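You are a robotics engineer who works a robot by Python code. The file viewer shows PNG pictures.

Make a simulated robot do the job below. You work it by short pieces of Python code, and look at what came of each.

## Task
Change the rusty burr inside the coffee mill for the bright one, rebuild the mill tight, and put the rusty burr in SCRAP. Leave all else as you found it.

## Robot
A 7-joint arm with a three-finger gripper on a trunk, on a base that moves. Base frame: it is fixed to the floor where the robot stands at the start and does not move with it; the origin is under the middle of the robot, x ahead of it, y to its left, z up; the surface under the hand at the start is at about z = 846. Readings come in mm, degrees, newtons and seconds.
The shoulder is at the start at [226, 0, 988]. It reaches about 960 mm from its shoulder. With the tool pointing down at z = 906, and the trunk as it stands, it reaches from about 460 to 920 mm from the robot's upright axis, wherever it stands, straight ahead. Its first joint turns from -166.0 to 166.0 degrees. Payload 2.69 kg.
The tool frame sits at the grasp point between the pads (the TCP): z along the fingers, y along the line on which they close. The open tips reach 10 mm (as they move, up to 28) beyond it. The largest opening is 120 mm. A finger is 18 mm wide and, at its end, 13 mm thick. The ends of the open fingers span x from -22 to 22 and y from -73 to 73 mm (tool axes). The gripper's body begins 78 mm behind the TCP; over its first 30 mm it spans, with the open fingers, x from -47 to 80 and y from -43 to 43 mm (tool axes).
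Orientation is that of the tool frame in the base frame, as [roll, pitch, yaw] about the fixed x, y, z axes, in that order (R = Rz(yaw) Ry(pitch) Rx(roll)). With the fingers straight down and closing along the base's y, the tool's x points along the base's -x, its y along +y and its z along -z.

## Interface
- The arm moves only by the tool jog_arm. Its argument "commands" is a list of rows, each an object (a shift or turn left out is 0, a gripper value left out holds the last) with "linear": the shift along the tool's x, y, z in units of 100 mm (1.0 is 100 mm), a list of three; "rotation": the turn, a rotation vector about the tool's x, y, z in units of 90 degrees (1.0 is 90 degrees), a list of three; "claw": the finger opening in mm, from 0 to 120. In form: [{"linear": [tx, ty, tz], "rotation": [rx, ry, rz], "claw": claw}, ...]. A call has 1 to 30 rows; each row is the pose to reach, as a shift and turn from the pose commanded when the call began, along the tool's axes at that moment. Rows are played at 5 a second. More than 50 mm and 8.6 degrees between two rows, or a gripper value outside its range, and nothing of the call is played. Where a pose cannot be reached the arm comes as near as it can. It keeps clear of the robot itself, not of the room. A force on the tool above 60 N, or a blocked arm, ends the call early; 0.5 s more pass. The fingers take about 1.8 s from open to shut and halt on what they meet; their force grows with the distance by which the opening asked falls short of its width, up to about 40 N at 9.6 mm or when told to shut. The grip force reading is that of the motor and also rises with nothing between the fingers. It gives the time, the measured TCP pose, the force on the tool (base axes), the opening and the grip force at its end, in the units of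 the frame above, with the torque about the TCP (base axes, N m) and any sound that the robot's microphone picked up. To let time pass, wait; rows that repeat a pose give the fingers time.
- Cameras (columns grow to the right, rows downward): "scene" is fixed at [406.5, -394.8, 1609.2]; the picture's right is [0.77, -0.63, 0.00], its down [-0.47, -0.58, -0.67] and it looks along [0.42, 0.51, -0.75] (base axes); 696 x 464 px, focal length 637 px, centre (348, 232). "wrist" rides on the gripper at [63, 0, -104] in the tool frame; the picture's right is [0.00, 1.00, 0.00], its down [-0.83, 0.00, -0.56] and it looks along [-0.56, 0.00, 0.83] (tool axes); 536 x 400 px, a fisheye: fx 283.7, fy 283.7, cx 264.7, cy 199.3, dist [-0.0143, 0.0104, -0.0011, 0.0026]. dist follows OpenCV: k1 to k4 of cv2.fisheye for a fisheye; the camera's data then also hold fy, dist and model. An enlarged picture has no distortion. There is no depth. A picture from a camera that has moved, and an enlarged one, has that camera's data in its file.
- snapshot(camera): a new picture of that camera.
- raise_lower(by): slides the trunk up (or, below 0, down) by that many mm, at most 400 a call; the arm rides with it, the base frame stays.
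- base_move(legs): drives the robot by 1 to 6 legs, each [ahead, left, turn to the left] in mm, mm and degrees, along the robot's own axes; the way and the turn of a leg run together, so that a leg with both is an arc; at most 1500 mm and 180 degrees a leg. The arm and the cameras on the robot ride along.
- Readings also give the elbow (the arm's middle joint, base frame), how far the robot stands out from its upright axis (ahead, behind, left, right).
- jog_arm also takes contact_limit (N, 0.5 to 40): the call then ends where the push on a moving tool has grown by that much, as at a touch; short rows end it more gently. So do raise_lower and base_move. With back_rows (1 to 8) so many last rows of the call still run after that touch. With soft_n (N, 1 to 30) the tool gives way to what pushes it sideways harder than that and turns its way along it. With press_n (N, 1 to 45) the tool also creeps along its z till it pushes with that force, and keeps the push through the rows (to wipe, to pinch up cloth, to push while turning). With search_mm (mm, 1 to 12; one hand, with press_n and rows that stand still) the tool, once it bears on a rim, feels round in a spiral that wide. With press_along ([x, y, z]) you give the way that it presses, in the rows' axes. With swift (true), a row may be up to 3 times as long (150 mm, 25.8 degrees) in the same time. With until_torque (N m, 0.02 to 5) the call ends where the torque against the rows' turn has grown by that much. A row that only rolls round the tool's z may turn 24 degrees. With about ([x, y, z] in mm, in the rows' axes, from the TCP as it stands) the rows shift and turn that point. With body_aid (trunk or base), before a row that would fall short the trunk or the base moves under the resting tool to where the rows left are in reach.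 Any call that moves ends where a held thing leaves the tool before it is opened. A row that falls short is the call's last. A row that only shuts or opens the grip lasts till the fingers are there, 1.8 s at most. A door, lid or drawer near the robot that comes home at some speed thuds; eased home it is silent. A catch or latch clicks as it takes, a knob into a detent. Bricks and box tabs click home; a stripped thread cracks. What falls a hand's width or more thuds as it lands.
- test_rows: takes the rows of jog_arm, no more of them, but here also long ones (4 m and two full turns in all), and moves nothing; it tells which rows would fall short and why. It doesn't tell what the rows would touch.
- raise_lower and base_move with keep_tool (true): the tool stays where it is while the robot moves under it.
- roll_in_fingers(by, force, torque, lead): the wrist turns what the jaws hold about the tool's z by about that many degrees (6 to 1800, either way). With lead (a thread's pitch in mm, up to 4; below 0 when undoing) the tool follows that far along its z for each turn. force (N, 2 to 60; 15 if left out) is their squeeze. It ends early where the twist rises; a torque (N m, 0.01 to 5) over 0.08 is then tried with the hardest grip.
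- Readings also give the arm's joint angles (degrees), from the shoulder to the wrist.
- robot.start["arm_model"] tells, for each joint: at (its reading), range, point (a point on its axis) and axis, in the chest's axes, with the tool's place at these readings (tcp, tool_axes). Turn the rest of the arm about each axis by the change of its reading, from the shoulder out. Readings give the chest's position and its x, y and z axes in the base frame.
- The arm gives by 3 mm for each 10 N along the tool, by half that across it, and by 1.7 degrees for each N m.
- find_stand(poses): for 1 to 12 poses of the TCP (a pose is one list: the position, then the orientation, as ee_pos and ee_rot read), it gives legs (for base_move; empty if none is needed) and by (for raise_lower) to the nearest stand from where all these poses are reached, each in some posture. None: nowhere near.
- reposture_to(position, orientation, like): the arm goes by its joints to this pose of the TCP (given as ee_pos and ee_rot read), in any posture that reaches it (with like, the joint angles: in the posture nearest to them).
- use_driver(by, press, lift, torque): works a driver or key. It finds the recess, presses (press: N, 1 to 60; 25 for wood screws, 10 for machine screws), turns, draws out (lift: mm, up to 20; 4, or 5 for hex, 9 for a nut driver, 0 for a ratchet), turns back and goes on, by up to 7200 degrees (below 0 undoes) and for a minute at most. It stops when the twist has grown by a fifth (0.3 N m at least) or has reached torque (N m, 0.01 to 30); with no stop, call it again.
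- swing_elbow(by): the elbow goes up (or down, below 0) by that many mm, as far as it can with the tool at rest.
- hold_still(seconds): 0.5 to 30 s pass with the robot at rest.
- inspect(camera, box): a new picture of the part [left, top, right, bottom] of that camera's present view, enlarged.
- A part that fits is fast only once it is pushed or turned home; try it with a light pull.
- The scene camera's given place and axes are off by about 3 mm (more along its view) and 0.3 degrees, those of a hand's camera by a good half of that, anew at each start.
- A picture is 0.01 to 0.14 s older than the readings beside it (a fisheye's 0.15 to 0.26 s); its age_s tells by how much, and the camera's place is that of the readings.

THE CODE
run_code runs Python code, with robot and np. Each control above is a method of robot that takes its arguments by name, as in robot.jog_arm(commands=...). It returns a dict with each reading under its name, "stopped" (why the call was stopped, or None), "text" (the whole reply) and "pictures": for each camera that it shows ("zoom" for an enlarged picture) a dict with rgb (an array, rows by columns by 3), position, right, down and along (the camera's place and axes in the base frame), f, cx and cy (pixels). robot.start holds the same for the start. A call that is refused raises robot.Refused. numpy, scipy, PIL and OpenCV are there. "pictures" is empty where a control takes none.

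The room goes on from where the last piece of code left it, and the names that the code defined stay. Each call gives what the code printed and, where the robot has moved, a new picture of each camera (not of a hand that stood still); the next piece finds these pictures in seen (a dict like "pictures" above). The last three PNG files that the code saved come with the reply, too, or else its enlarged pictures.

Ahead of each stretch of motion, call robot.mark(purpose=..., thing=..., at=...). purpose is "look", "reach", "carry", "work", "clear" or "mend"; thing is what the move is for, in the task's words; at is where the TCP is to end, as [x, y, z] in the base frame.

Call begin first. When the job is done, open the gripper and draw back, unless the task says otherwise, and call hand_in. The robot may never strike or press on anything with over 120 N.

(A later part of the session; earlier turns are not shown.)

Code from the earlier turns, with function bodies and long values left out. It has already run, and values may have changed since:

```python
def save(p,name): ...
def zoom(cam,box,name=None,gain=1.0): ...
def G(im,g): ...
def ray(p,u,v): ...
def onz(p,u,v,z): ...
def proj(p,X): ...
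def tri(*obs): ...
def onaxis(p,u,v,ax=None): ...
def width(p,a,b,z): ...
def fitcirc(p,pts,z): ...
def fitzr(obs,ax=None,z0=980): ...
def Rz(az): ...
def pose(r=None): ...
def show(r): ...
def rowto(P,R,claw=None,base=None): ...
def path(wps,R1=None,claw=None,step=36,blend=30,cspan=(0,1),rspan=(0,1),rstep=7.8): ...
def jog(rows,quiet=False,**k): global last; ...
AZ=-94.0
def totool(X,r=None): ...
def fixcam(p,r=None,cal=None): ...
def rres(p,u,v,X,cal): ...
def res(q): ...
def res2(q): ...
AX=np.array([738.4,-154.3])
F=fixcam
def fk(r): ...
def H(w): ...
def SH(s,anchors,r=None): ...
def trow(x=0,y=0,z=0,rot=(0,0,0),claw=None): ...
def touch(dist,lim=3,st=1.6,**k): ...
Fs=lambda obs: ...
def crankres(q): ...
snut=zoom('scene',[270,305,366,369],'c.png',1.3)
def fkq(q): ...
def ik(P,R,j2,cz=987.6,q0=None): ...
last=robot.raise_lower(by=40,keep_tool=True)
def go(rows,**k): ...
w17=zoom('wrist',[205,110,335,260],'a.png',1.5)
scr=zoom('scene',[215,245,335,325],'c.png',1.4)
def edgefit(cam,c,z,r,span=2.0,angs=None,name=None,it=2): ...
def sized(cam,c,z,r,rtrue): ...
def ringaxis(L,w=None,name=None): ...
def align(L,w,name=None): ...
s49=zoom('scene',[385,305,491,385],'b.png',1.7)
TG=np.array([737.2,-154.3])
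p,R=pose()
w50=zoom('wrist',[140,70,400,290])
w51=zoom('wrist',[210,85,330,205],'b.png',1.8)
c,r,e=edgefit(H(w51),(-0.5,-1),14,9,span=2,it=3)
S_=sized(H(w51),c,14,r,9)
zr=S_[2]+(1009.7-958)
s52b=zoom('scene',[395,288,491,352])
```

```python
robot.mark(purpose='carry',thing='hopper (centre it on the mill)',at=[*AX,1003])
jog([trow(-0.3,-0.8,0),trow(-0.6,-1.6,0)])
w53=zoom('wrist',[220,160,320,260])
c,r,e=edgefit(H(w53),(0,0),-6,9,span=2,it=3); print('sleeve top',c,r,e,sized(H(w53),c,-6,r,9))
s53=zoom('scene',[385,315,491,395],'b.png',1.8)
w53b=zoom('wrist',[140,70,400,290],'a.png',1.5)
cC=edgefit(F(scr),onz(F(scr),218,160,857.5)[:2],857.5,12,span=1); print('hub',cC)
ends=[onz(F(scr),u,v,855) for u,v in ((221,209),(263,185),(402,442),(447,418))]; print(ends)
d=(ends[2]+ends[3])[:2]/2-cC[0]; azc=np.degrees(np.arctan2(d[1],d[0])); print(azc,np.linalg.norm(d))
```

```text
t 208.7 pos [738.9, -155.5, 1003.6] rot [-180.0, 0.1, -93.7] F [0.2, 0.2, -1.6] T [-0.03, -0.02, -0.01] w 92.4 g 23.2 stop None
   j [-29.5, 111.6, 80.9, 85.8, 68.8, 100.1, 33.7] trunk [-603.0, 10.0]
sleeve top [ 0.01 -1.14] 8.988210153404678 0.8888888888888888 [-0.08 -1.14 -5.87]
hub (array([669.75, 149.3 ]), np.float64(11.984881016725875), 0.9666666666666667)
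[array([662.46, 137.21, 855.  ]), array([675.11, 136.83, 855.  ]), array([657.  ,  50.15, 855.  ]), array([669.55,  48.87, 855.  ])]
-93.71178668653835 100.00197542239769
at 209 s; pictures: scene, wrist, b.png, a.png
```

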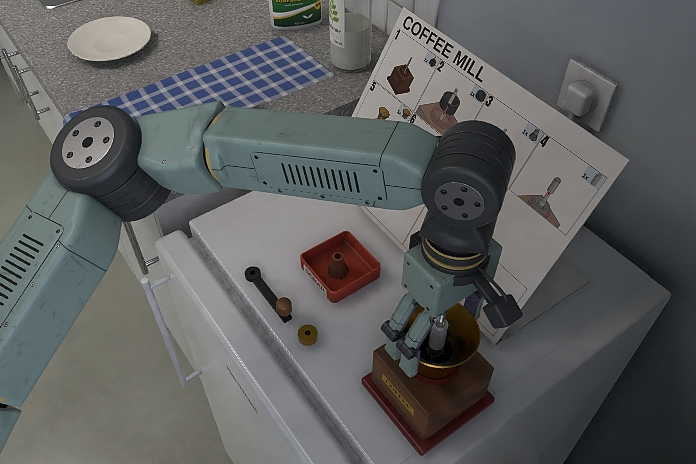

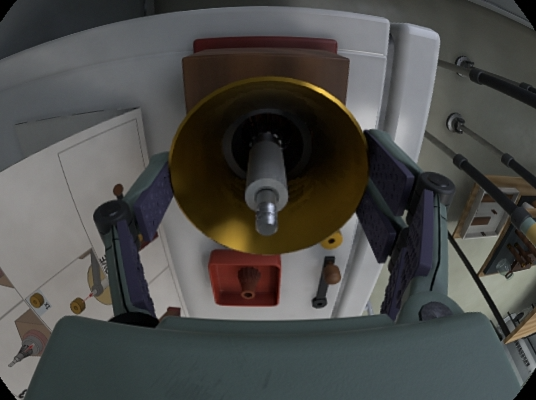

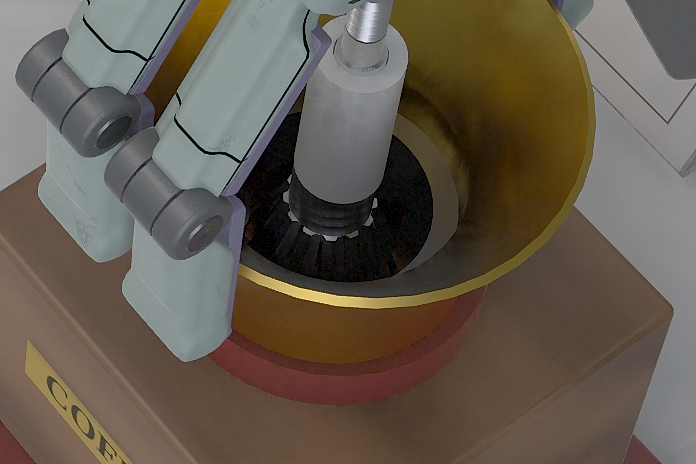

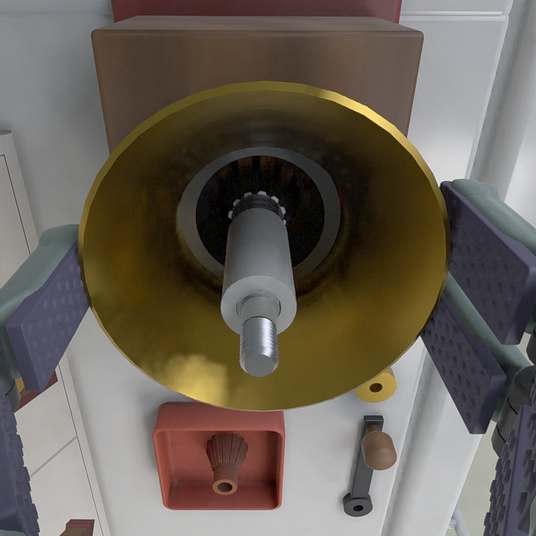

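```python
last=robot.hold_still(seconds=0.8); show(last)
w53=zoom('wrist',[220,160,320,260])
c,r,e=edgefit(H(w53),(0,0),-6,9,span=2,it=3); print('sleeve top',c,r,e,sized(H(w53),c,-6,r,9))
```

```text
t 209.5 pos [736.8, -155.3, 1002.8] rot [-180.0, 0.1, -93.7] F [-0.2, 0.3, -1.3] T [0.02, 0.0, 0.0] w 92.4 g 23.5 stop None
   j [-29.5, 111.6, 80.9, 85.8, 68.8, 100.1, 33.7] trunk [-603.0, 10.0]
   > mean force: [-0.23, -0.13, -1.36]
sleeve top [ 0.4  -1.09] 8.930505126177202 0.8888888888888888 [-0.11 -1.08 -5.23]
at 210 s; pictures: scene, wrist, 248_zoom.png
```

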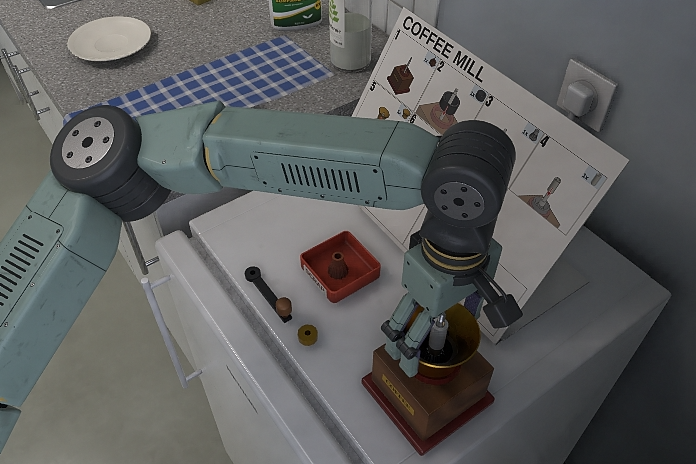

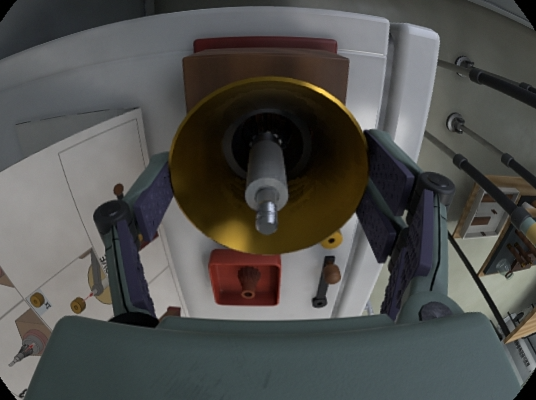

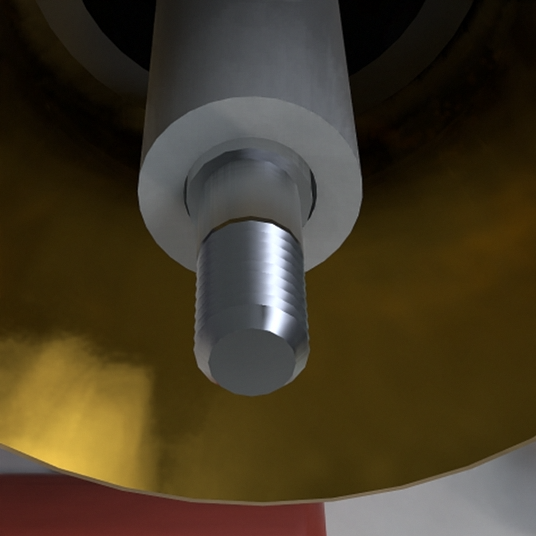

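```python
jog([trow(-0.2,-0.7,0),trow(-0.4,-1.4,0)])
w53=zoom('wrist',[220,160,320,260])
c,r,e=edgefit(H(w53),(0,0),-6,9,span=2,it=3); print('sleeve top',c,r,e,sized(H(w53),c,-6,r,9))
s53=zoom('scene',[385,315,491,395],'b.png',1.8)
```

```text
t 210.1 pos [738.8, -154.1, 1004.0] rot [179.9, 0.1, -93.7] F [-0.3, -0.6, -0.5] T [0.02, 0.03, -0.04] w 92.4 g 23.2 stop None
   j [-29.3, 111.6, 81.0, 85.4, 68.9, 100.1, 34.1] trunk [-603.0, 10.0]
sleeve top [ 1.02 -0.3 ] 8.966971480111669 0.8666666666666667 [ 0.78 -0.29 -5.64]
at 210 s; pictures: scene, wrist, b.png
```

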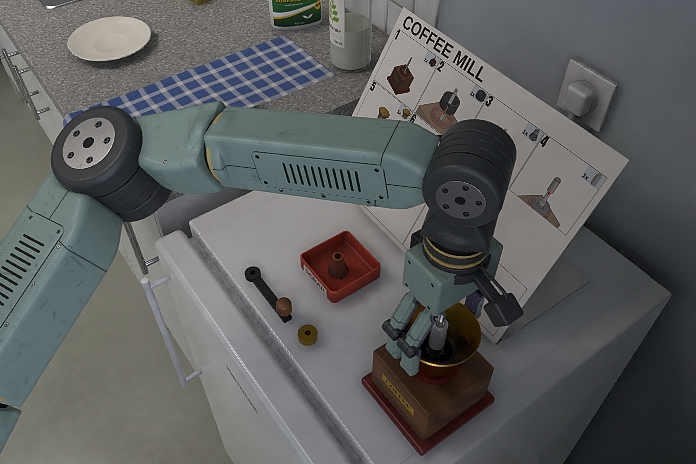

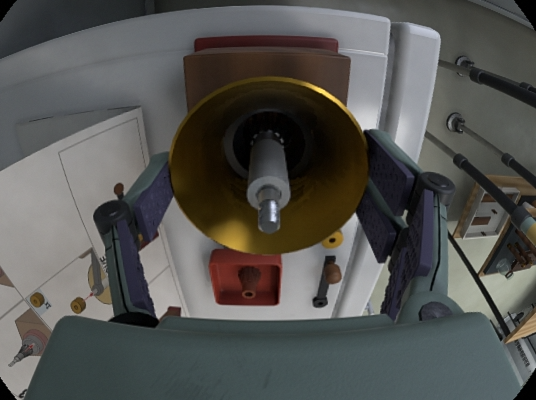

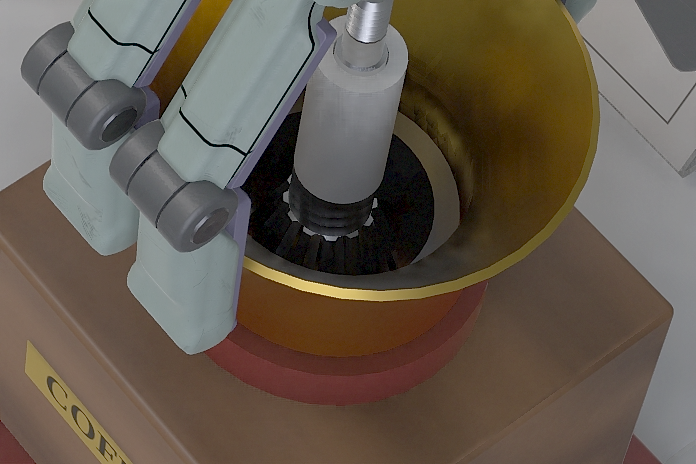

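```python
CG=cC[0]+42*d/np.linalg.norm(d)
robot.mark(purpose='clear',thing='hopper',at=[*AX,1070])
jog([trow(claw=106)])
robot.mark(purpose='reach',thing='crank',at=[*CG,879])
p,R=pose()
go(path([[p[0],p[1],1085],[*CG,1060],[*CG,889]],Rz(azc),claw=26,blend=[35,110],cspan=(0.22,1)))
L39=last
w54=zoom('wrist',[205,110,335,260],'a.png',1.5)
w54b=zoom('wrist',[235,190,300,255])
c,r,e=edgefit(H(w54b),(-42,0),31.5,12,span=3,it=3,angs=np.arange(70,291,4),name='c.png'); print('hub',c,r,e,sized(H(w54b),c,31.5,r,12))
s54=zoom('scene',[395,288,491,352])
print('scene rim',edgefit(F(s54),TG,997.2,47.3,span=1.0,name='b.png'))
```

```text
t 210.9 pos [738.9, -154.2, 1004.0] rot [179.9, 0.1, -93.7] F [0.5, -0.5, -0.1] T [-0.01, 0.0, 0.02] w 105.6 g 0.1 stop None
   j [-29.3, 111.6, 81.0, 85.4, 68.9, 100.1, 34.1] trunk [-603.0, 10.0]
   > mean force: [-0.22, 0.29, -0.57]
t 214.5 pos [668.3, 106.8, 889.7] rot [-179.7, 0.0, -93.9] F [-0.1, 1.2, 0.3] T [0.03, 0.01, 0.01] w 26.1 g 0.0 stop None
   j [-70.2, 100.0, 82.1, 111.1, 78.0, 93.5, 51.8] trunk [-603.0, 10.0]
hub [-39.92   1.63] 11.724659968127806 1.0 [-42.39   1.74  34.7 ]
scene rim (array([ 738.62, -154.47]), np.float64(47.07448692870328), 0.9682539682539683)
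at 215 s; pictures: scene, wrist, a.png, c.png, b.png
```

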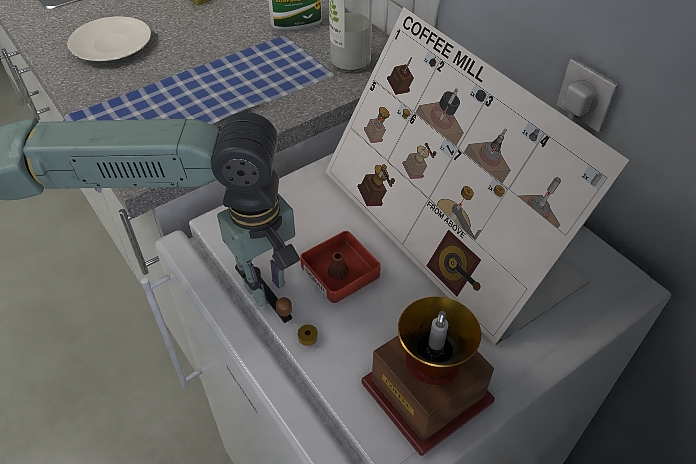

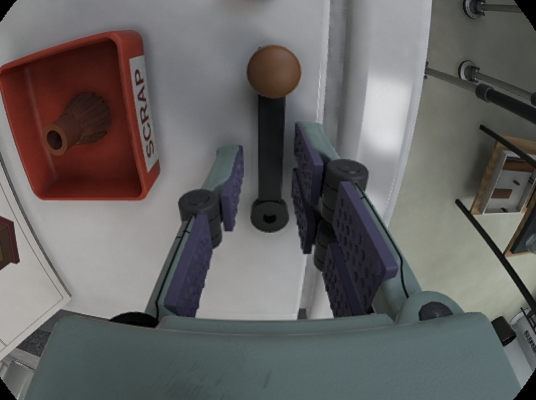

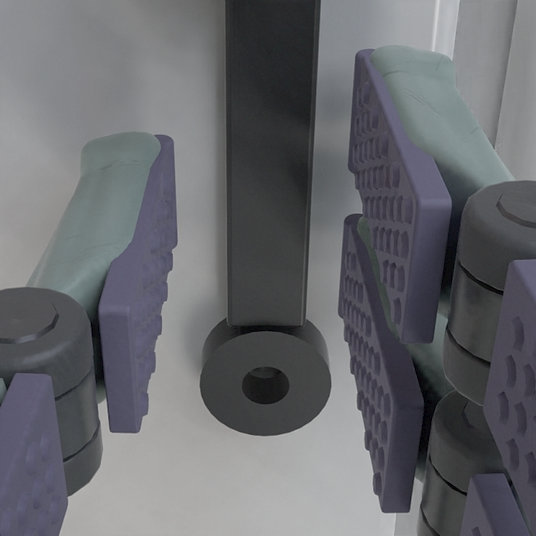

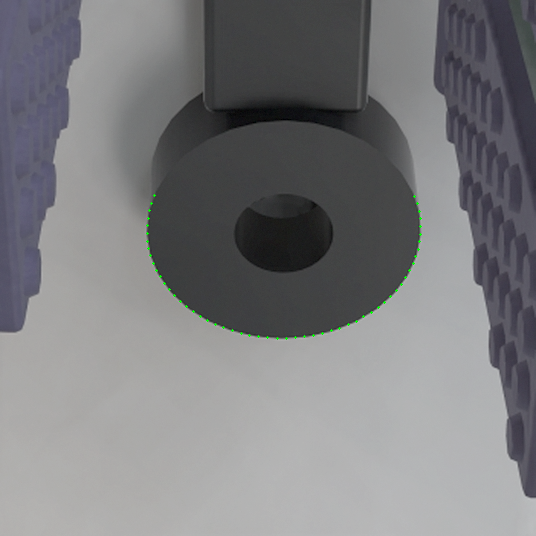

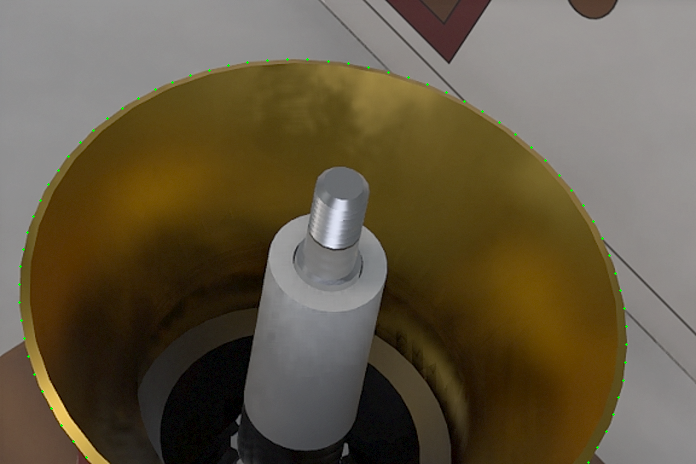

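```python
c,r,e=edgefit(H(w17),(-42,0),20,12,span=2,it=3,angs=np.arange(110,251,4)); print('hub before',sized(H(w17),c,20,r,12))
jog([trow(0,1.6*min(1,z/6),z,claw=21) for z in (3,6,8.5,10,11.2,12.4,13.6,14.8,16)],contact_limit=2.5)
jog([trow(0,0,-0.5,claw=0)]+[trow(0,0,-0.5,claw=0)])
L40=last
w55=zoom('wrist',[205,110,335,260],'a.png',1.5)
w55b=zoom('wrist',[235,200,300,265])
c,r,e=edgefit(H(w55b),(-42,0),20.5,12,span=3,it=3,angs=np.arange(110,251,3),name='c.png'); print('hub',c,r,e,sized(H(w55b),c,20.5,r,12))
s55=zoom('scene',[215,245,335,325],'b.png',1.4)
```

```text
hub before [-39.94  -0.02  16.03]
t 216.5 pos [667.9, 108.2, 877.8] rot [-179.7, 0.0, -93.9] F [0.0, -0.5, 0.4] T [0.02, 0.0, 0.02] w 20.8 g 0.0 stop stopped in row 7: the force on the tool changed by as much as was asked; the commanded pose now lies on the row's line, as far along as the tool got
   j [-70.5, 99.3, 83.1, 111.8, 79.0, 92.7, 51.7] trunk [-604.0, 9.0]
   > stopped in row 7: the force on the tool changed by as much as was asked; the commanded pose now lies on the row's line, as far along as the tool got
t 217.4 pos [667.2, 108.4, 878.3] rot [-179.7, 0.0, -93.9] F [0.1, 0.8, 0.3] T [-0.04, -0.01, 0.01] w 14.1 g 39.8 stop None
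   j [-70.7, 99.2, 83.1, 111.9, 79.0, 92.7, 51.7] trunk [-604.0, 9.0]
hub [-39.81   0.19] 11.832800566529132 0.9361702127659575 [-41.29   0.23  22.27]
at 217 s; pictures: scene, wrist, a.png, c.png, b.png
```

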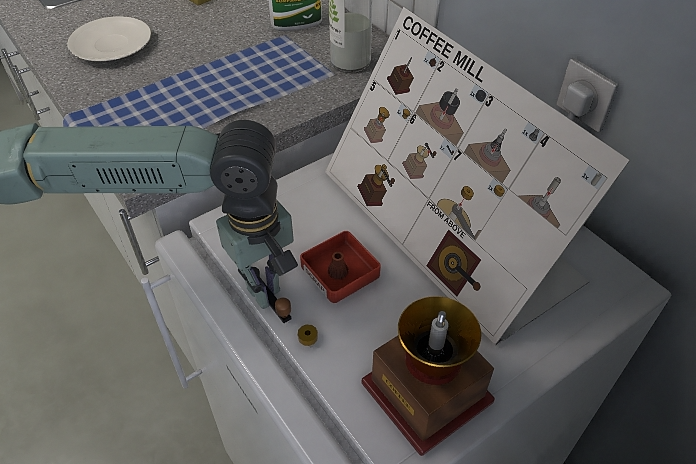

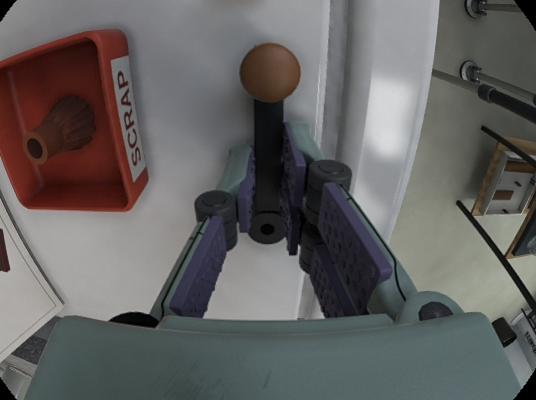

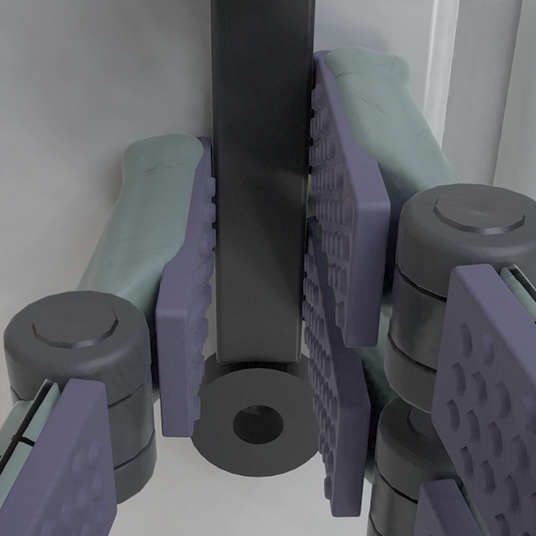

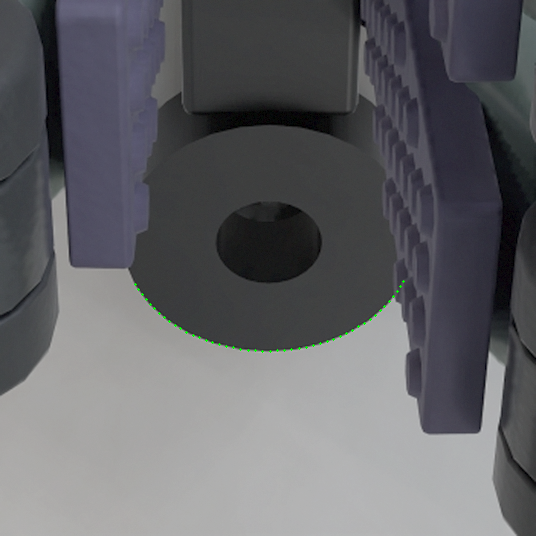

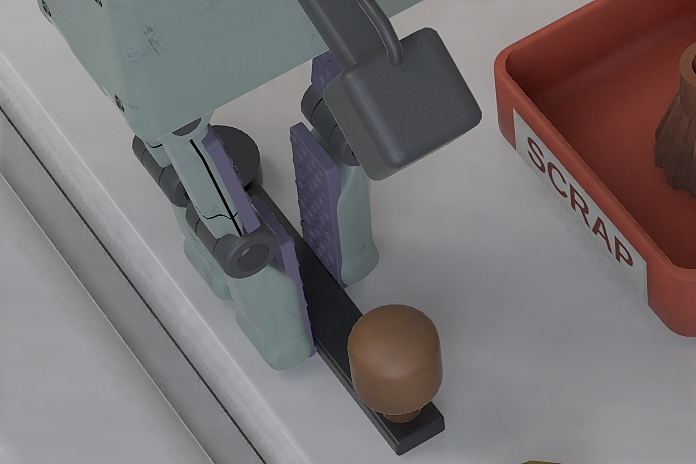

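```python
CT=AX-Rz(AZ).apply([-41,0.2,0])[:2]
robot.mark(purpose='carry',thing='crank (onto the shaft)',at=[*CT,1040])
p,R=pose()
go(path([[p[0],p[1],1085],[*CT,1088],[*CT,1066]],Rz(AZ),blend=[110,20],step=30))
L41=last
w56=zoom('wrist',[205,110,335,260],'a.png',1.5)
w56b=zoom('wrist',[235,190,300,255],'c.png',1.6)
s56=zoom('scene',[395,288,491,352],'b.png',1.7)
```

```text
t 221.7 pos [737.2, -196.1, 1063.8] rot [179.7, -0.2, -93.8] F [0.1, -0.1, 0.4] T [-0.01, 0.02, -0.03] w 14.1 g 40.2 stop None
   j [-21.9, 118.3, 82.4, 75.6, 63.4, 103.4, 34.9] trunk [-604.0, 9.0]
at 222 s; pictures: scene, wrist, a.png, c.png, b.png
```

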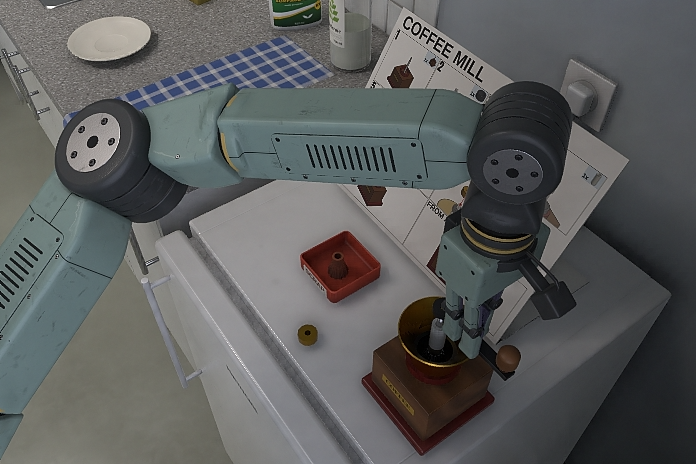

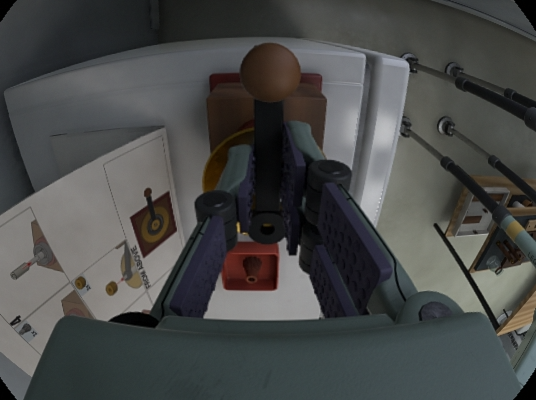

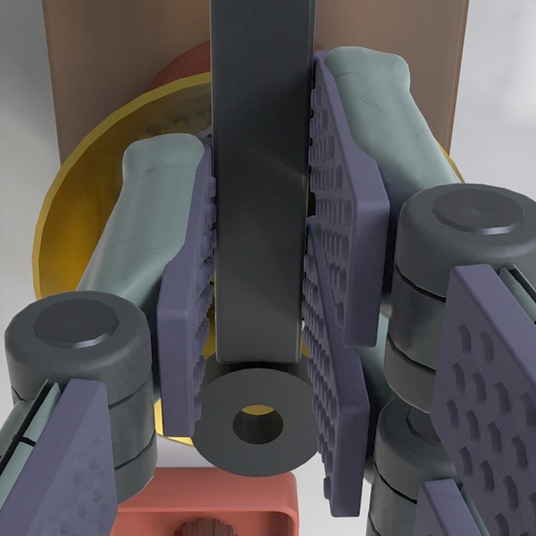

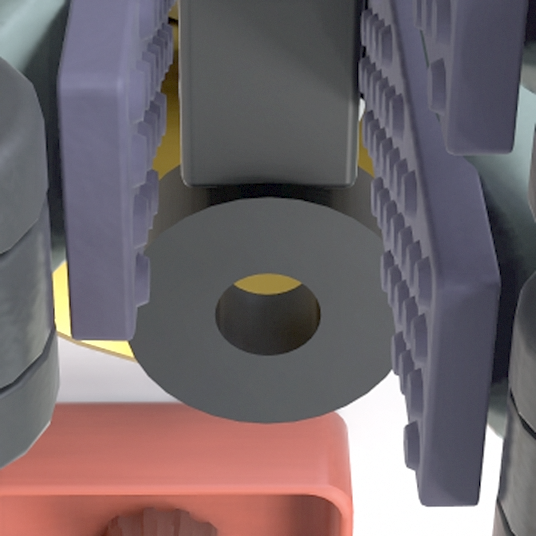

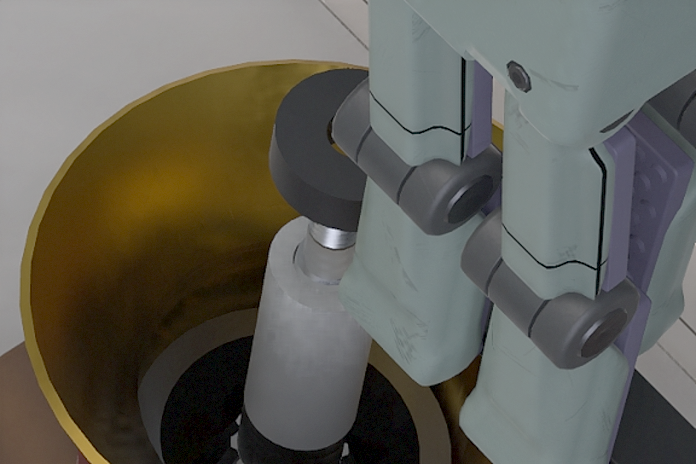

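```python
c,r,e=edgefit(H(w56b),(-41,0.2),21.5,12,span=1.5,it=3,angs=np.r_[-50:51:3,120:241:3]); HB=sized(H(w56b),c,21.5,r,12); print('hub',c,r,e,HB)
w57=zoom('wrist',[195,115,340,245],'a.png',1.6)
pts=[(33,255),(36,215),(62,152),(100,113),(150,87),(205,71),(160,437),(190,444),(462,172),(38,296)]
c,r,e=fitcirc(H(w56),pts,67); RM=sized(H(w56),c,67,r,47.1); print('rim',c,r,e,RM,'down',pose()[1].inv().apply([0,0,-100.]))
for z in (1041,1042.5,1044):
    print(z,edgefit(F(s56),onz(F(s56),357,135,z)[:2],z,12,span=1,angs=np.arange(60,231,4),name='b.png'))
```

```text
hub [-40.61   0.16] 11.960951299017621 0.9733333333333334 [-40.96   0.17  21.91]
rim [-40.33   0.72] 46.989497138954334 0.5276078120360834 [-40.58   0.73  67.4 ] down [ -0.35  -0.52 100.  ]
1041 (array([ 740.18, -153.42]), np.float64(12.026773906220063), 0.9767441860465116)
1042.5 (array([ 739.3 , -154.05]), np.float64(11.986035230706866), 0.9767441860465116)
1044 (array([ 738.42, -154.69]), np.float64(11.955834185570689), 0.9767441860465116)
at 222 s; pictures: a.png, b.png
```

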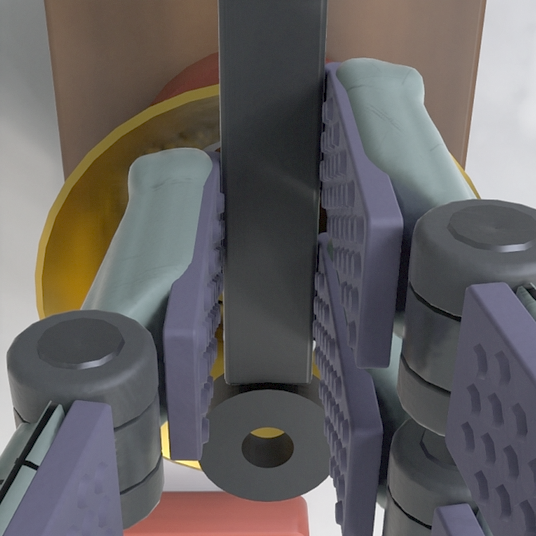

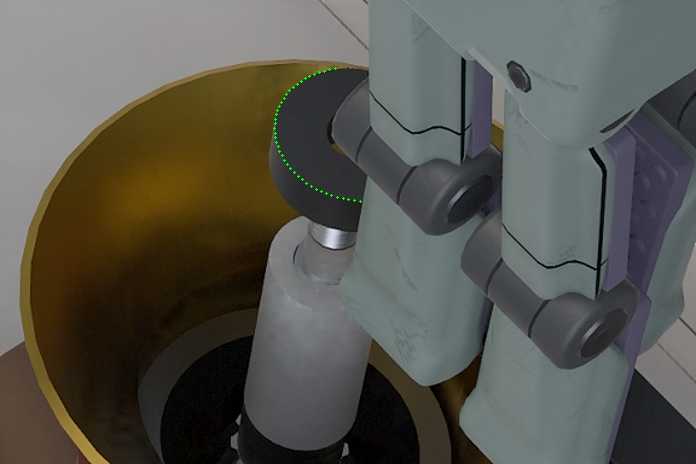

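```python
robot.mark(purpose='carry',thing='crank (onto the shaft)',at=[*CT,1040])
jog([trow(0.1,0.9,z) for z in np.linspace(0.5,28,19)],contact_limit=3.5)
L42=last
w58=zoom('wrist',[205,110,335,260],'a.png',1.5)
s58=zoom('scene',[395,288,491,352],'b.png',1.7)
```

```text
t 225.2 pos [734.5, -195.6, 1048.5] rot [179.7, -0.2, -93.8] F [0.5, -1.4, 1.3] T [0.07, 0.01, -0.01] w 14.1 g 39.9 stop stopped in row 15: the force on the tool changed by as much as was asked; the commanded pose now lies on the row's line, as far along as the tool got
   j [-22.7, 117.2, 82.8, 78.0, 64.0, 101.8, 34.1] trunk [-604.0, 9.0]
   > stopped in row 15: the force on the tool changed by as much as was asked; the commanded pose now lies on the row's line, as far along as the tool got
at 225 s; pictures: scene, wrist, a.png, b.png
```

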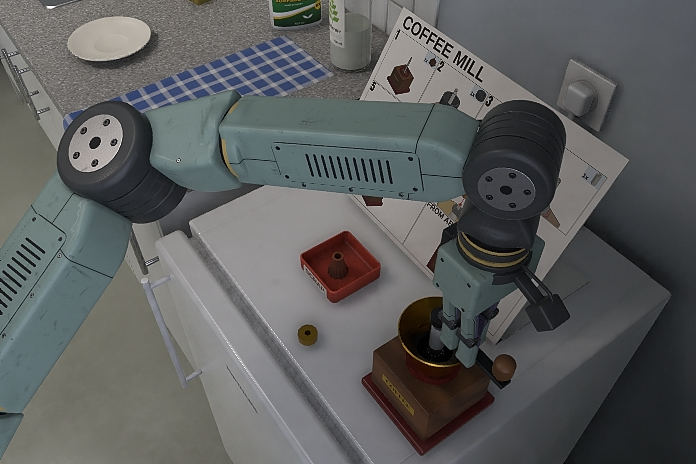

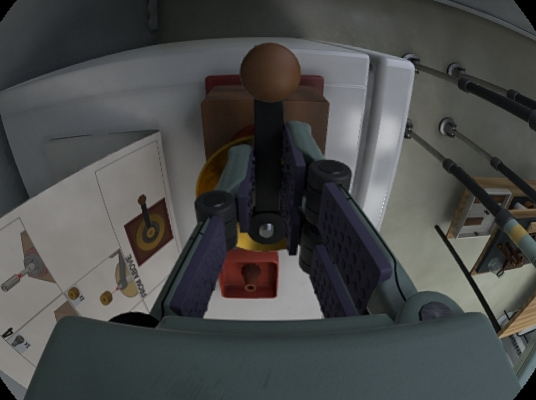

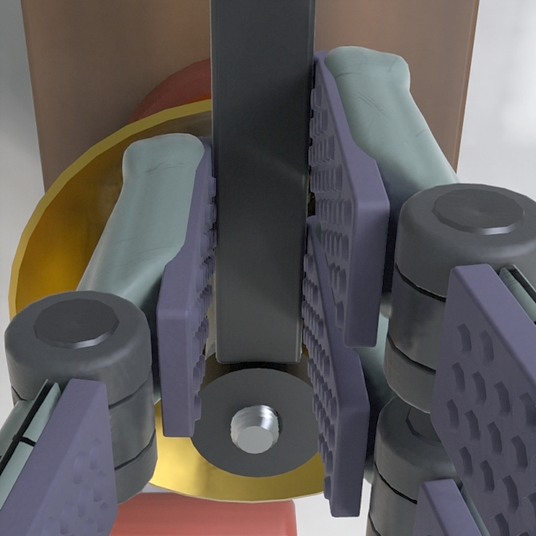

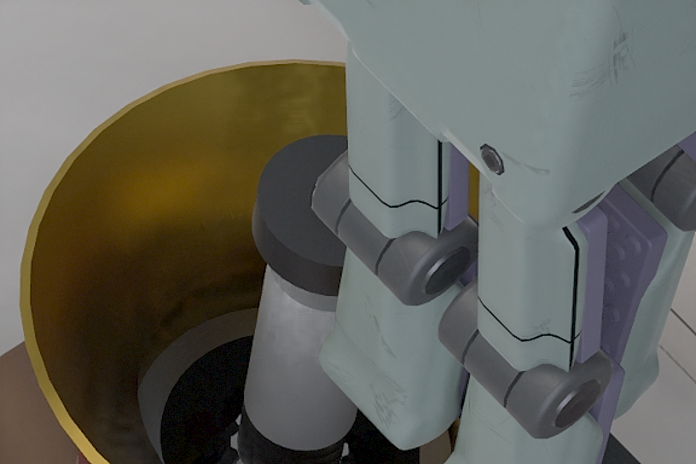

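```python
robot.mark(purpose='work',thing='crank (press it home on the shaft)',at=[*CT,1040])
jog([trow()]*2,press_n=4,search_mm=1.5)
L43=last
w59=zoom('wrist',[205,110,335,260],'a.png',1.5)
s59=zoom('scene',[395,288,491,352],'b.png',1.7)
```

```text
t 229.7 pos [735.1, -195.4, 1039.2] rot [-179.7, 0.9, -94.0] F [-0.2, 0.7, 0.5] T [0.06, 0.01, -0.03] w 14.1 g 39.7 stop stopped in row 2: it sank and bears again, or is held from two sides; the commanded pose is now the measured one
   j [-22.6, 116.9, 83.5, 79.1, 64.9, 101.2, 33.6] trunk [-604.0, 9.0]
   > mean force: [0.57, 0.35, 2.12]
   > the tool went since the first touch: [0.1, -0.8, -8.5]
   > stopped in row 2: it sank and bears again, or is held from two sides; the commanded pose is now the measured one
at 230 s; pictures: scene, wrist, a.png, b.png
```

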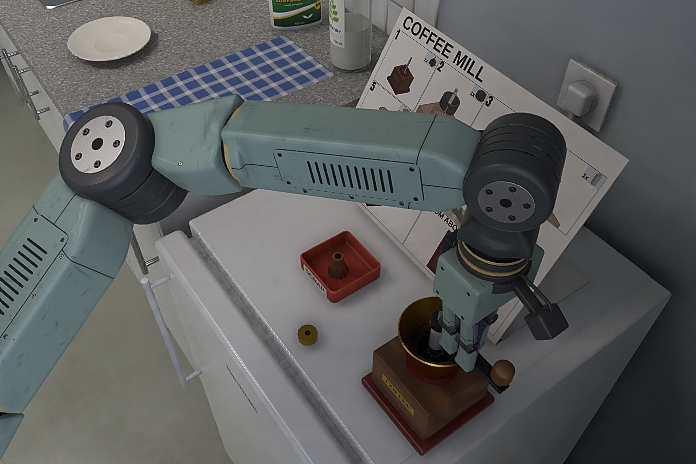

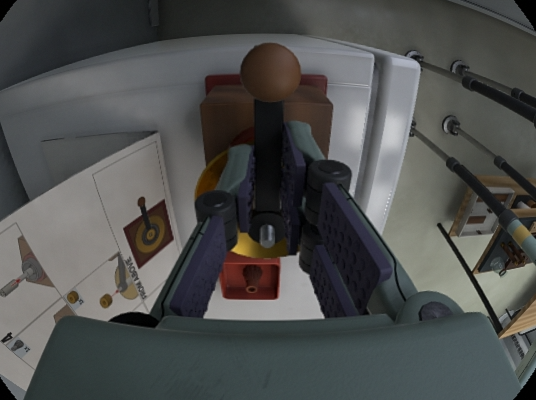

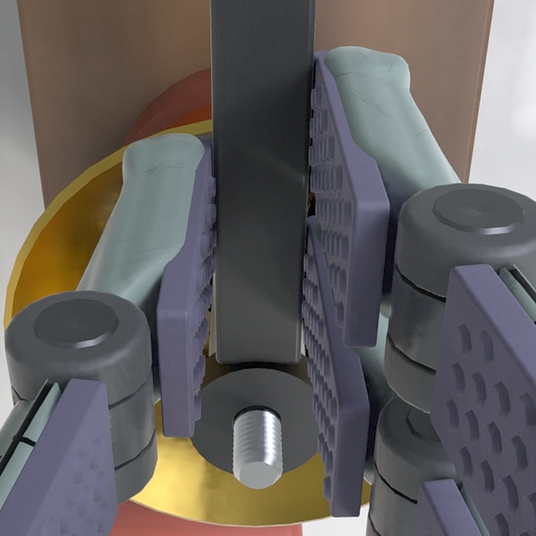

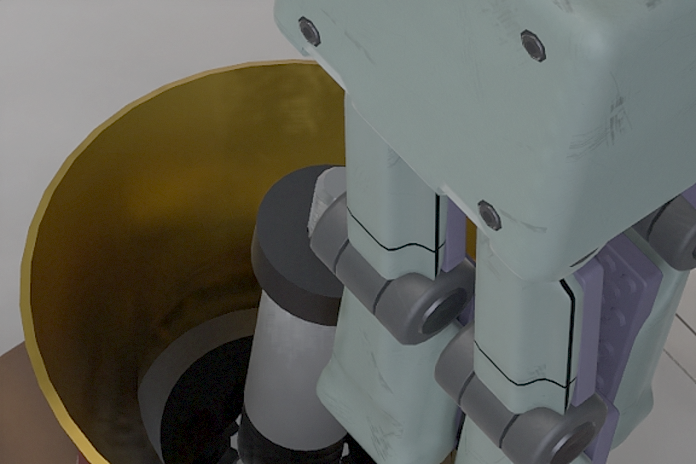

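```python
NUT=onz(F(snut),272.5,202,861.5)[:2]; print(NUT)
robot.mark(purpose='clear',thing='crank',at=[*CT,1085])
jog([trow(0,0,-0.8*u,rot=(0,-5*u,0)) for u in (0.35,0.7,1,1)]+[trow(0,0,-0.8,rot=(0,-5,0),claw=28)],about=[-41,0,26])
robot.mark(purpose='reach',thing='nut',at=[*NUT,880])
p,R=pose()
go(path([[p[0],p[1]-3,1092],[*NUT,1075],[*NUT,890]],Rz(AZ),claw=40,blend=[25,70],rspan=(0.03,0.3),step=30))
L44=last
w60=zoom('wrist',[205,100,335,230])
c,r,e=edgefit(H(w60),(0,0),28.5,13.6,span=2.5,it=3,angs=np.arange(60,301,4),name='a.png'); print('nut',c,r,e,sized(H(w60),c,28.5,r,13.55))
s60=zoom('scene',[410,290,530,390],'b.png',1.7)
```

```text
[668.53  10.47]
t 231.2 pos [735.9, -198.2, 1036.9] rot [-179.8, 5.6, -94.1] F [-0.2, 0.4, 0.1] T [0.05, 0.0, -0.01] w 28.5 g 0.0 stop None
   j [-19.7, 118.1, 86.1, 77.9, 66.4, 103.6, 33.4] trunk [-604.0, 9.0]
   > mean force: [0.12, 0.38, -0.25]
t 235.1 pos [666.7, 10.1, 891.4] rot [-180.0, 0.1, -93.8] F [0.5, 0.2, 0.4] T [-0.01, 0.02, -0.01] w 40.4 g 0.1 stop None
   j [-59.8, 103.1, 83.2, 113.7, 75.4, 90.9, 39.0] trunk [-604.0, 9.0]
nut [ 1.78 -0.66] 13.722000703287573 0.8688524590163934 [ 2.58 -0.69 26.83]
at 235 s; pictures: scene, wrist, a.png, b.png
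```

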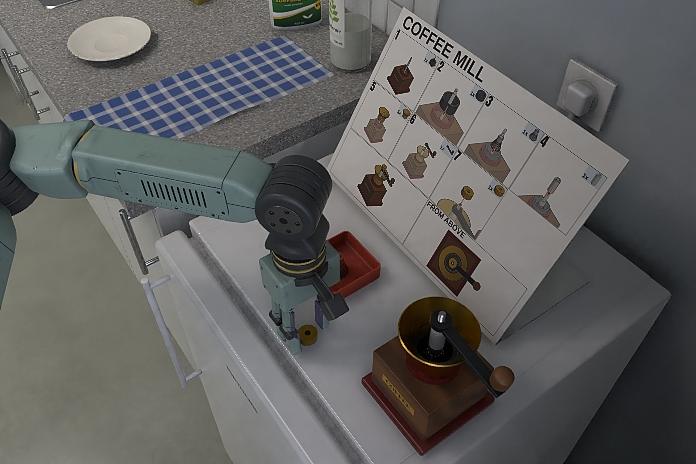

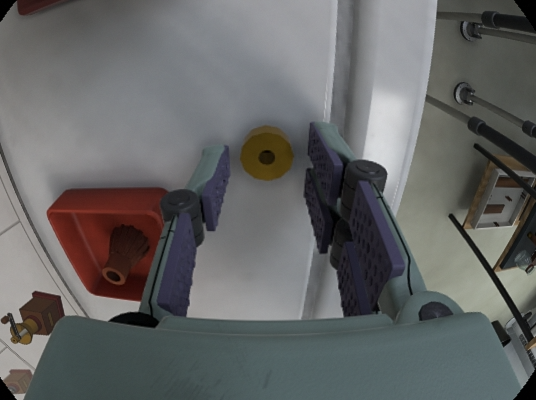

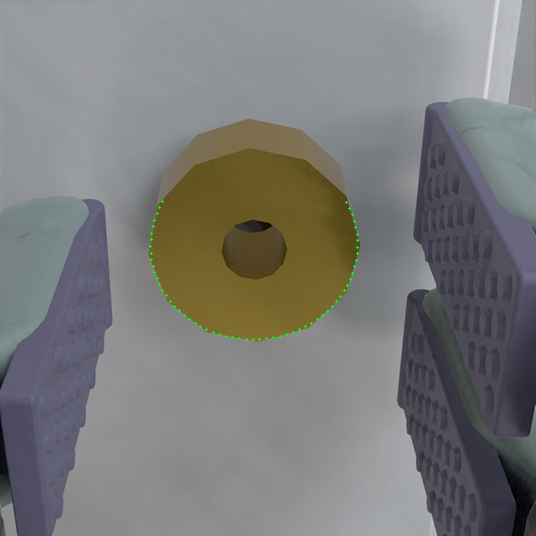

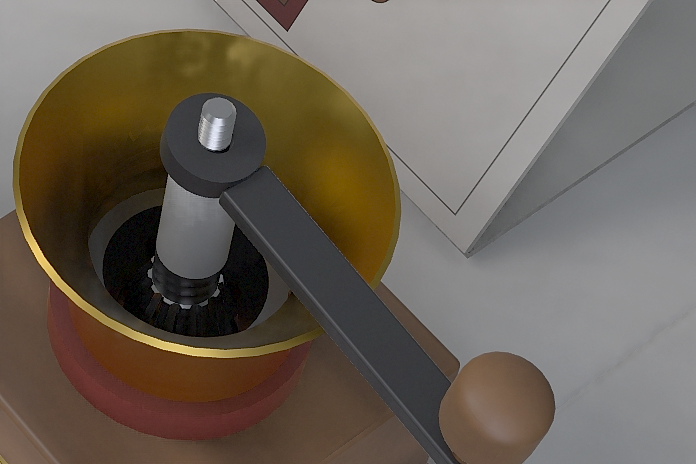

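```python
jog([trow(1.3,-0.9,4,claw=35),trow(1.7,-1.1,9.7,claw=35),trow(1.7,-1.1,9.7,claw=35),trow(1.7,-1.1,9.7,claw=19)])
assert 24<last['width']<29
w61=zoom('wrist',[205,100,335,230])
c,r,e=edgefit(H(w61),(0.2,0.4),18.5,13.7,span=2,it=3,angs=np.r_[-60:61:3,110:251:3]); NB=sized(H(w61),c,18.5,r,13.69); print('nut',c,r,e,NB)
robot.mark(purpose='carry',thing='nut (onto the thread)',at=[*AX,1058])
p,R=pose()
go(path([[p[0],p[1],1085],[738.6,-154.2,1095],[738.6,-154.2,1067]],Rz(AZ),blend=[70,25],step=30))
L45=last
w62=zoom('wrist',[175,50,365,230],'a.png',1.5)
s62=zoom('scene',[395,280,491,344],'b.png',1.7)
```

```text
t 236.5 pos [669.6, 7.7, 880.9] rot [-180.0, 0.1, -93.8] F [0.2, 0.3, 0.0] T [-0.01, 0.02, -0.01] w 27.0 g 27.6 stop None
   j [-59.3, 102.4, 84.4, 113.9, 76.5, 90.1, 38.6] trunk [-604.0, 9.0]
   > mean force: [-0.13, 0.23, 0.37]
nut [-1.06  0.59] 13.825542863986069 0.8977272727272727 [-0.41  0.56 17.29]
t 239.9 pos [736.2, -153.2, 1066.2] rot [-179.9, 0.1, -93.8] F [0.1, -0.7, -0.9] T [-0.01, 0.02, 0.0] w 27.0 g 24.3 stop None
   j [-28.2, 118.0, 80.0, 79.1, 63.7, 103.9, 37.1] trunk [-604.0, 9.0]
at 240 s; pictures: scene, wrist, a.png, b.png
```

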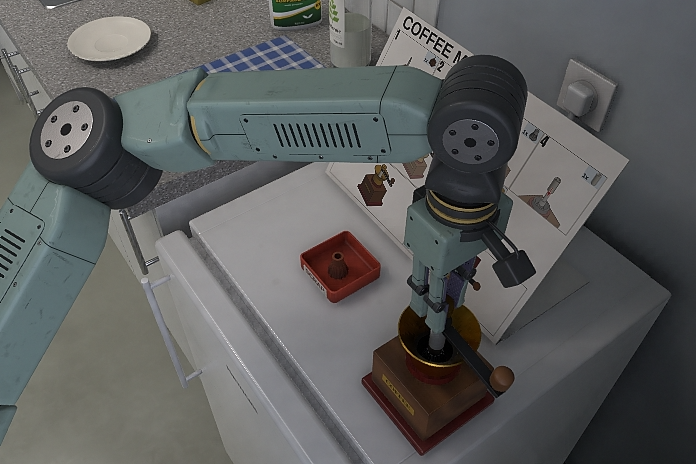

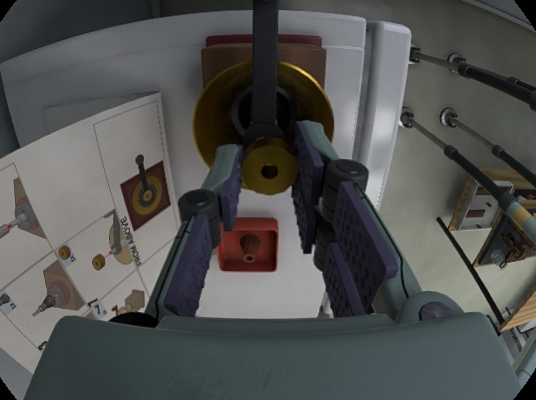

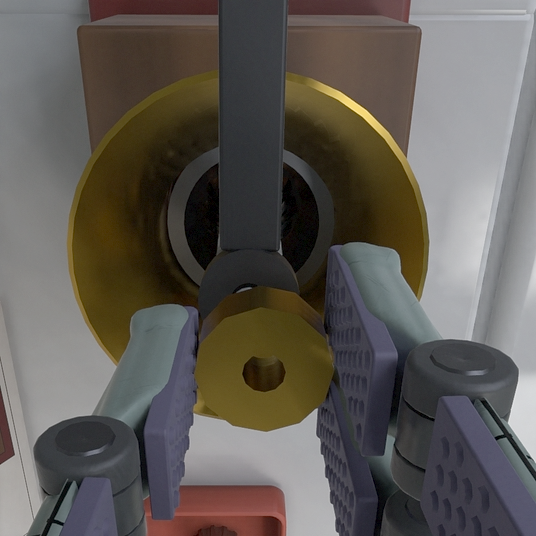

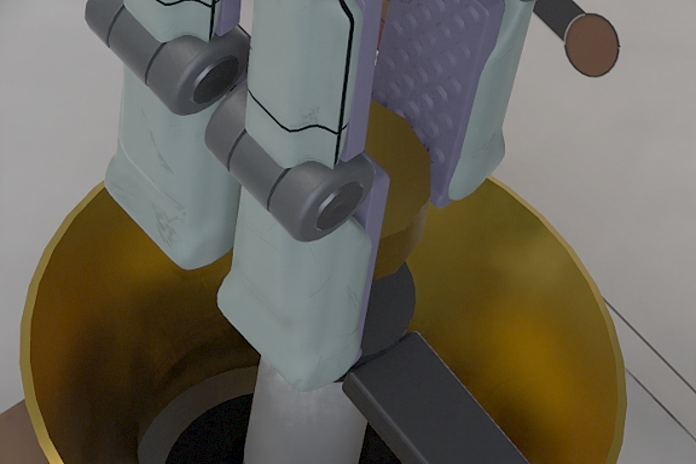

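```python
def nutalign(L,name=None):
    w=zoom('wrist',[175,50,365,230]); z=L['ee_pos'][2]-997.2
    c,r,e=edgefit(H(w),(0.5,-1),z,47.1,span=3,it=4,angs=np.r_[18:118:2,-125:-18:2],name=name); RM=sized(H(w),c,z,r,47.1)
    print('rim',c,round(r,2),round(e,2),RM,'axis',RM+[-0.25,0.33,0],'down',pose(L)[1].inv().apply([0,0,-100.]))
    w=zoom('wrist',[205,100,335,230])
    c,r,e=edgefit(H(w),(-0.4,0.5),17.3,13.7,span=1.5,it=3,angs=np.r_[-60:61:3,110:251:3]); print('nut',sized(H(w),c,17.3,r,13.69),e)
    return RM,w
RM,w63=nutalign(L45,'a.png')
print('hub',edgefit(H(w63),(1,-2),RM[2]-19.5,12,span=2,it=3,angs=np.r_[-85:86:3],name='b.png'))
zt=997.2+RM[2]-17.3
print('scene nut',zt,edgefit(F(s62),(736,-153.2),zt,13.7,span=2,it=3,angs=np.r_[-115:30:3],name='c.png'))
```

```text
rim [ 1.56 -1.64] 46.05 0.67 [ 0.11 -1.61 72.97] axis [-0.14 -1.28 72.97] down [  0.17   0.17 100.  ]
nut [-0.37  0.58 17.13] 0.875
hub (array([ 2.19, -2.23]), np.float64(11.788271794095463), 0.6491228070175439)
scene nut 1052.8664711843728 (array([ 734.09, -153.65]), np.float64(13.800449725704569), 0.7755102040816326)
at 240 s; pictures: a.png, b.png, c.png
```

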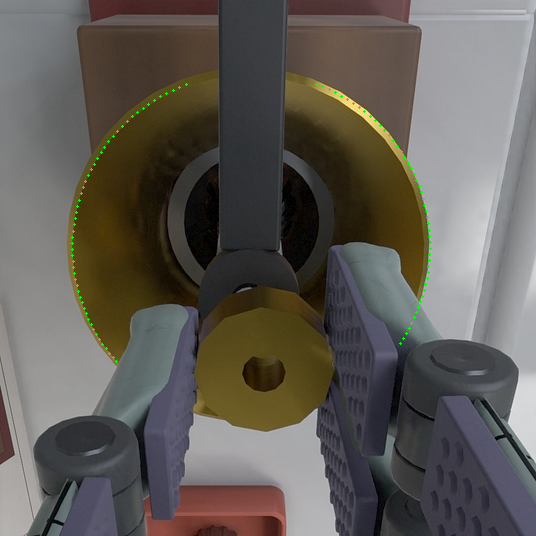

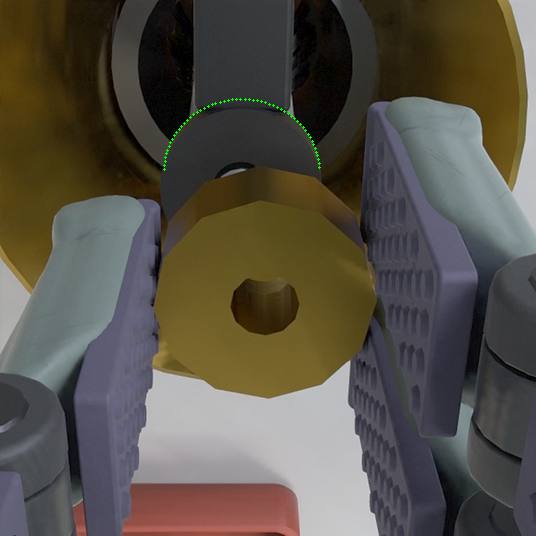

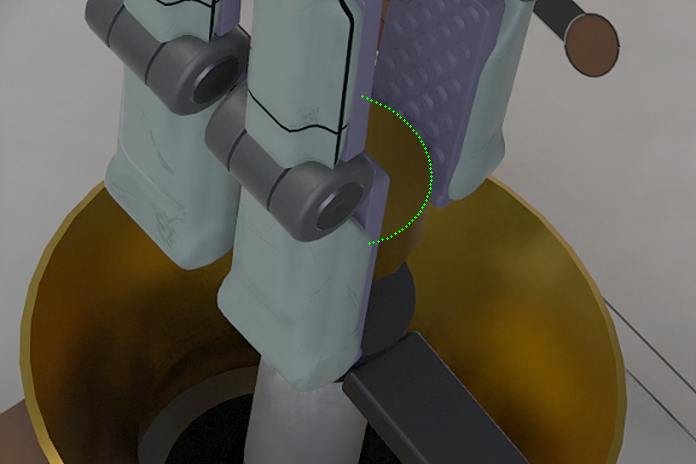

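```python
c,r,e=fitcirc(H(w62),[(67,255),(429,250),(215,70),(290,72),(114,362),(205,417)],70); print(c,r,e)
c,r,e=edgefit(H(w62),c,70,r+0.2,span=0.8,it=3,angs=np.r_[18:118:2,-125:-18:2],name='a.png'); RM=sized(H(w62),c,70,r,47.1); print(c,r,e,RM)
print('hub',edgefit(H(w63),(2.5,-2.2),RM[2]-19.5,12,span=1,it=3,angs=np.r_[-85:86:3]))
print('thread edge',onz(H(w63),238,168,RM[2]-21.3))
zt=997.2+RM[2]-17.3
print('scene nut',zt,edgefit(F(s62),(735.6,-152.6),zt,13.7,span=1.5,it=3,angs=np.r_[-115:30:3]))
```

```text
[ 1.56 -2.32] 46.86937897615925 0.14735570316228389
[ 1.66 -2.49] 46.82414557026529 0.9326923076923077 [ 1.29 -2.49 71.03]
hub (array([ 2.97, -2.25]), np.float64(11.640742153406983), 0.7017543859649122)
thread edge [ 4.87 -2.76 49.73]
scene nut 1050.928596856942 (array([ 735.15, -152.7 ]), np.float64(13.971462825078882), 0.7755102040816326)
at 240 s; pictures: a.png
```

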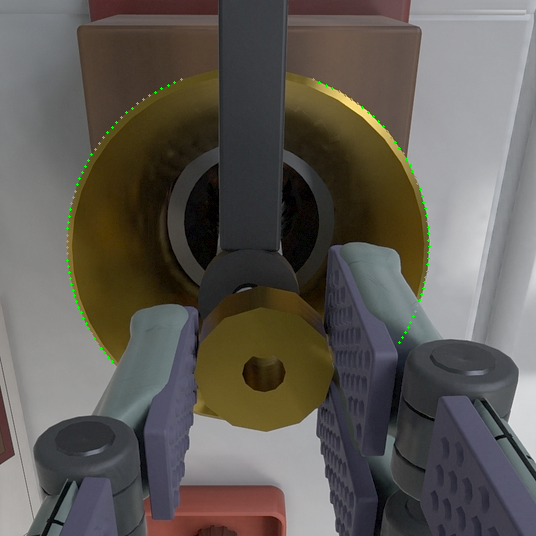

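```python
robot.mark(purpose='carry',thing='nut (onto the thread)',at=[*AX,1057])
jog([trow(1.0,-2,2),trow(1.4,-2.8,5)])
def nutalign(L,z,name=None):
    w=zoom('wrist',[175,50,365,230]); best=None
    for cx in (-1.5,0,1.5):
        for cy in (-1,0.3,1.6):
            c,r,e=edgefit(H(w),(cx,cy),z,47.4,span=1.0,it=3,angs=np.r_[18:112:3,-120:-18:3])
            if best is None or e+0.3*(r-47)>best[2]+0.3*(best[1]-47): best=(c,r,e)
    c,r,e=edgefit(H(w),best[0],z,best[1],span=0.6,it=1,angs=np.r_[18:112:2,-120:-18:2],name=name); RM=sized(H(w),c,z,r,47.1)
    print('rim',c,round(r,2),round(e,2),RM,'axis',RM+[-0.25,0.33,0],'down',pose(L)[1].inv().apply([0,0,-100.]))
    return RM
L46=last
RM=nutalign(L46,66,'a.png')
s64=zoom('scene',[395,280,491,344])
zt=997.2+RM[2]-17.3
print('scene nut',zt,edgefit(F(s64),AX,zt,13.7,span=1.5,it=3,angs=np.r_[-115:30:3],name='b.png'))
```

```text
t 240.6 pos [740.5, -154.2, 1061.6] rot [-180.0, 0.1, -93.8] F [0.5, 0.4, -0.1] T [0.01, 0.02, -0.03] w 27.0 g 23.1 stop None
   j [-27.7, 117.6, 80.6, 78.8, 64.1, 103.5, 37.3] trunk [-604.0, 9.0]
rim [0.62 1.13] 46.96 0.97 [ 0.42  1.14 66.51] axis [ 0.17  1.47 66.51] down [  0.17   0.   100.  ]
scene nut 1046.41123903322 (array([ 738.14, -154.96]), np.float64(13.6864058787318), 0.8571428571428571)
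at 241 s; pictures: scene, wrist, a.png, b.png
```

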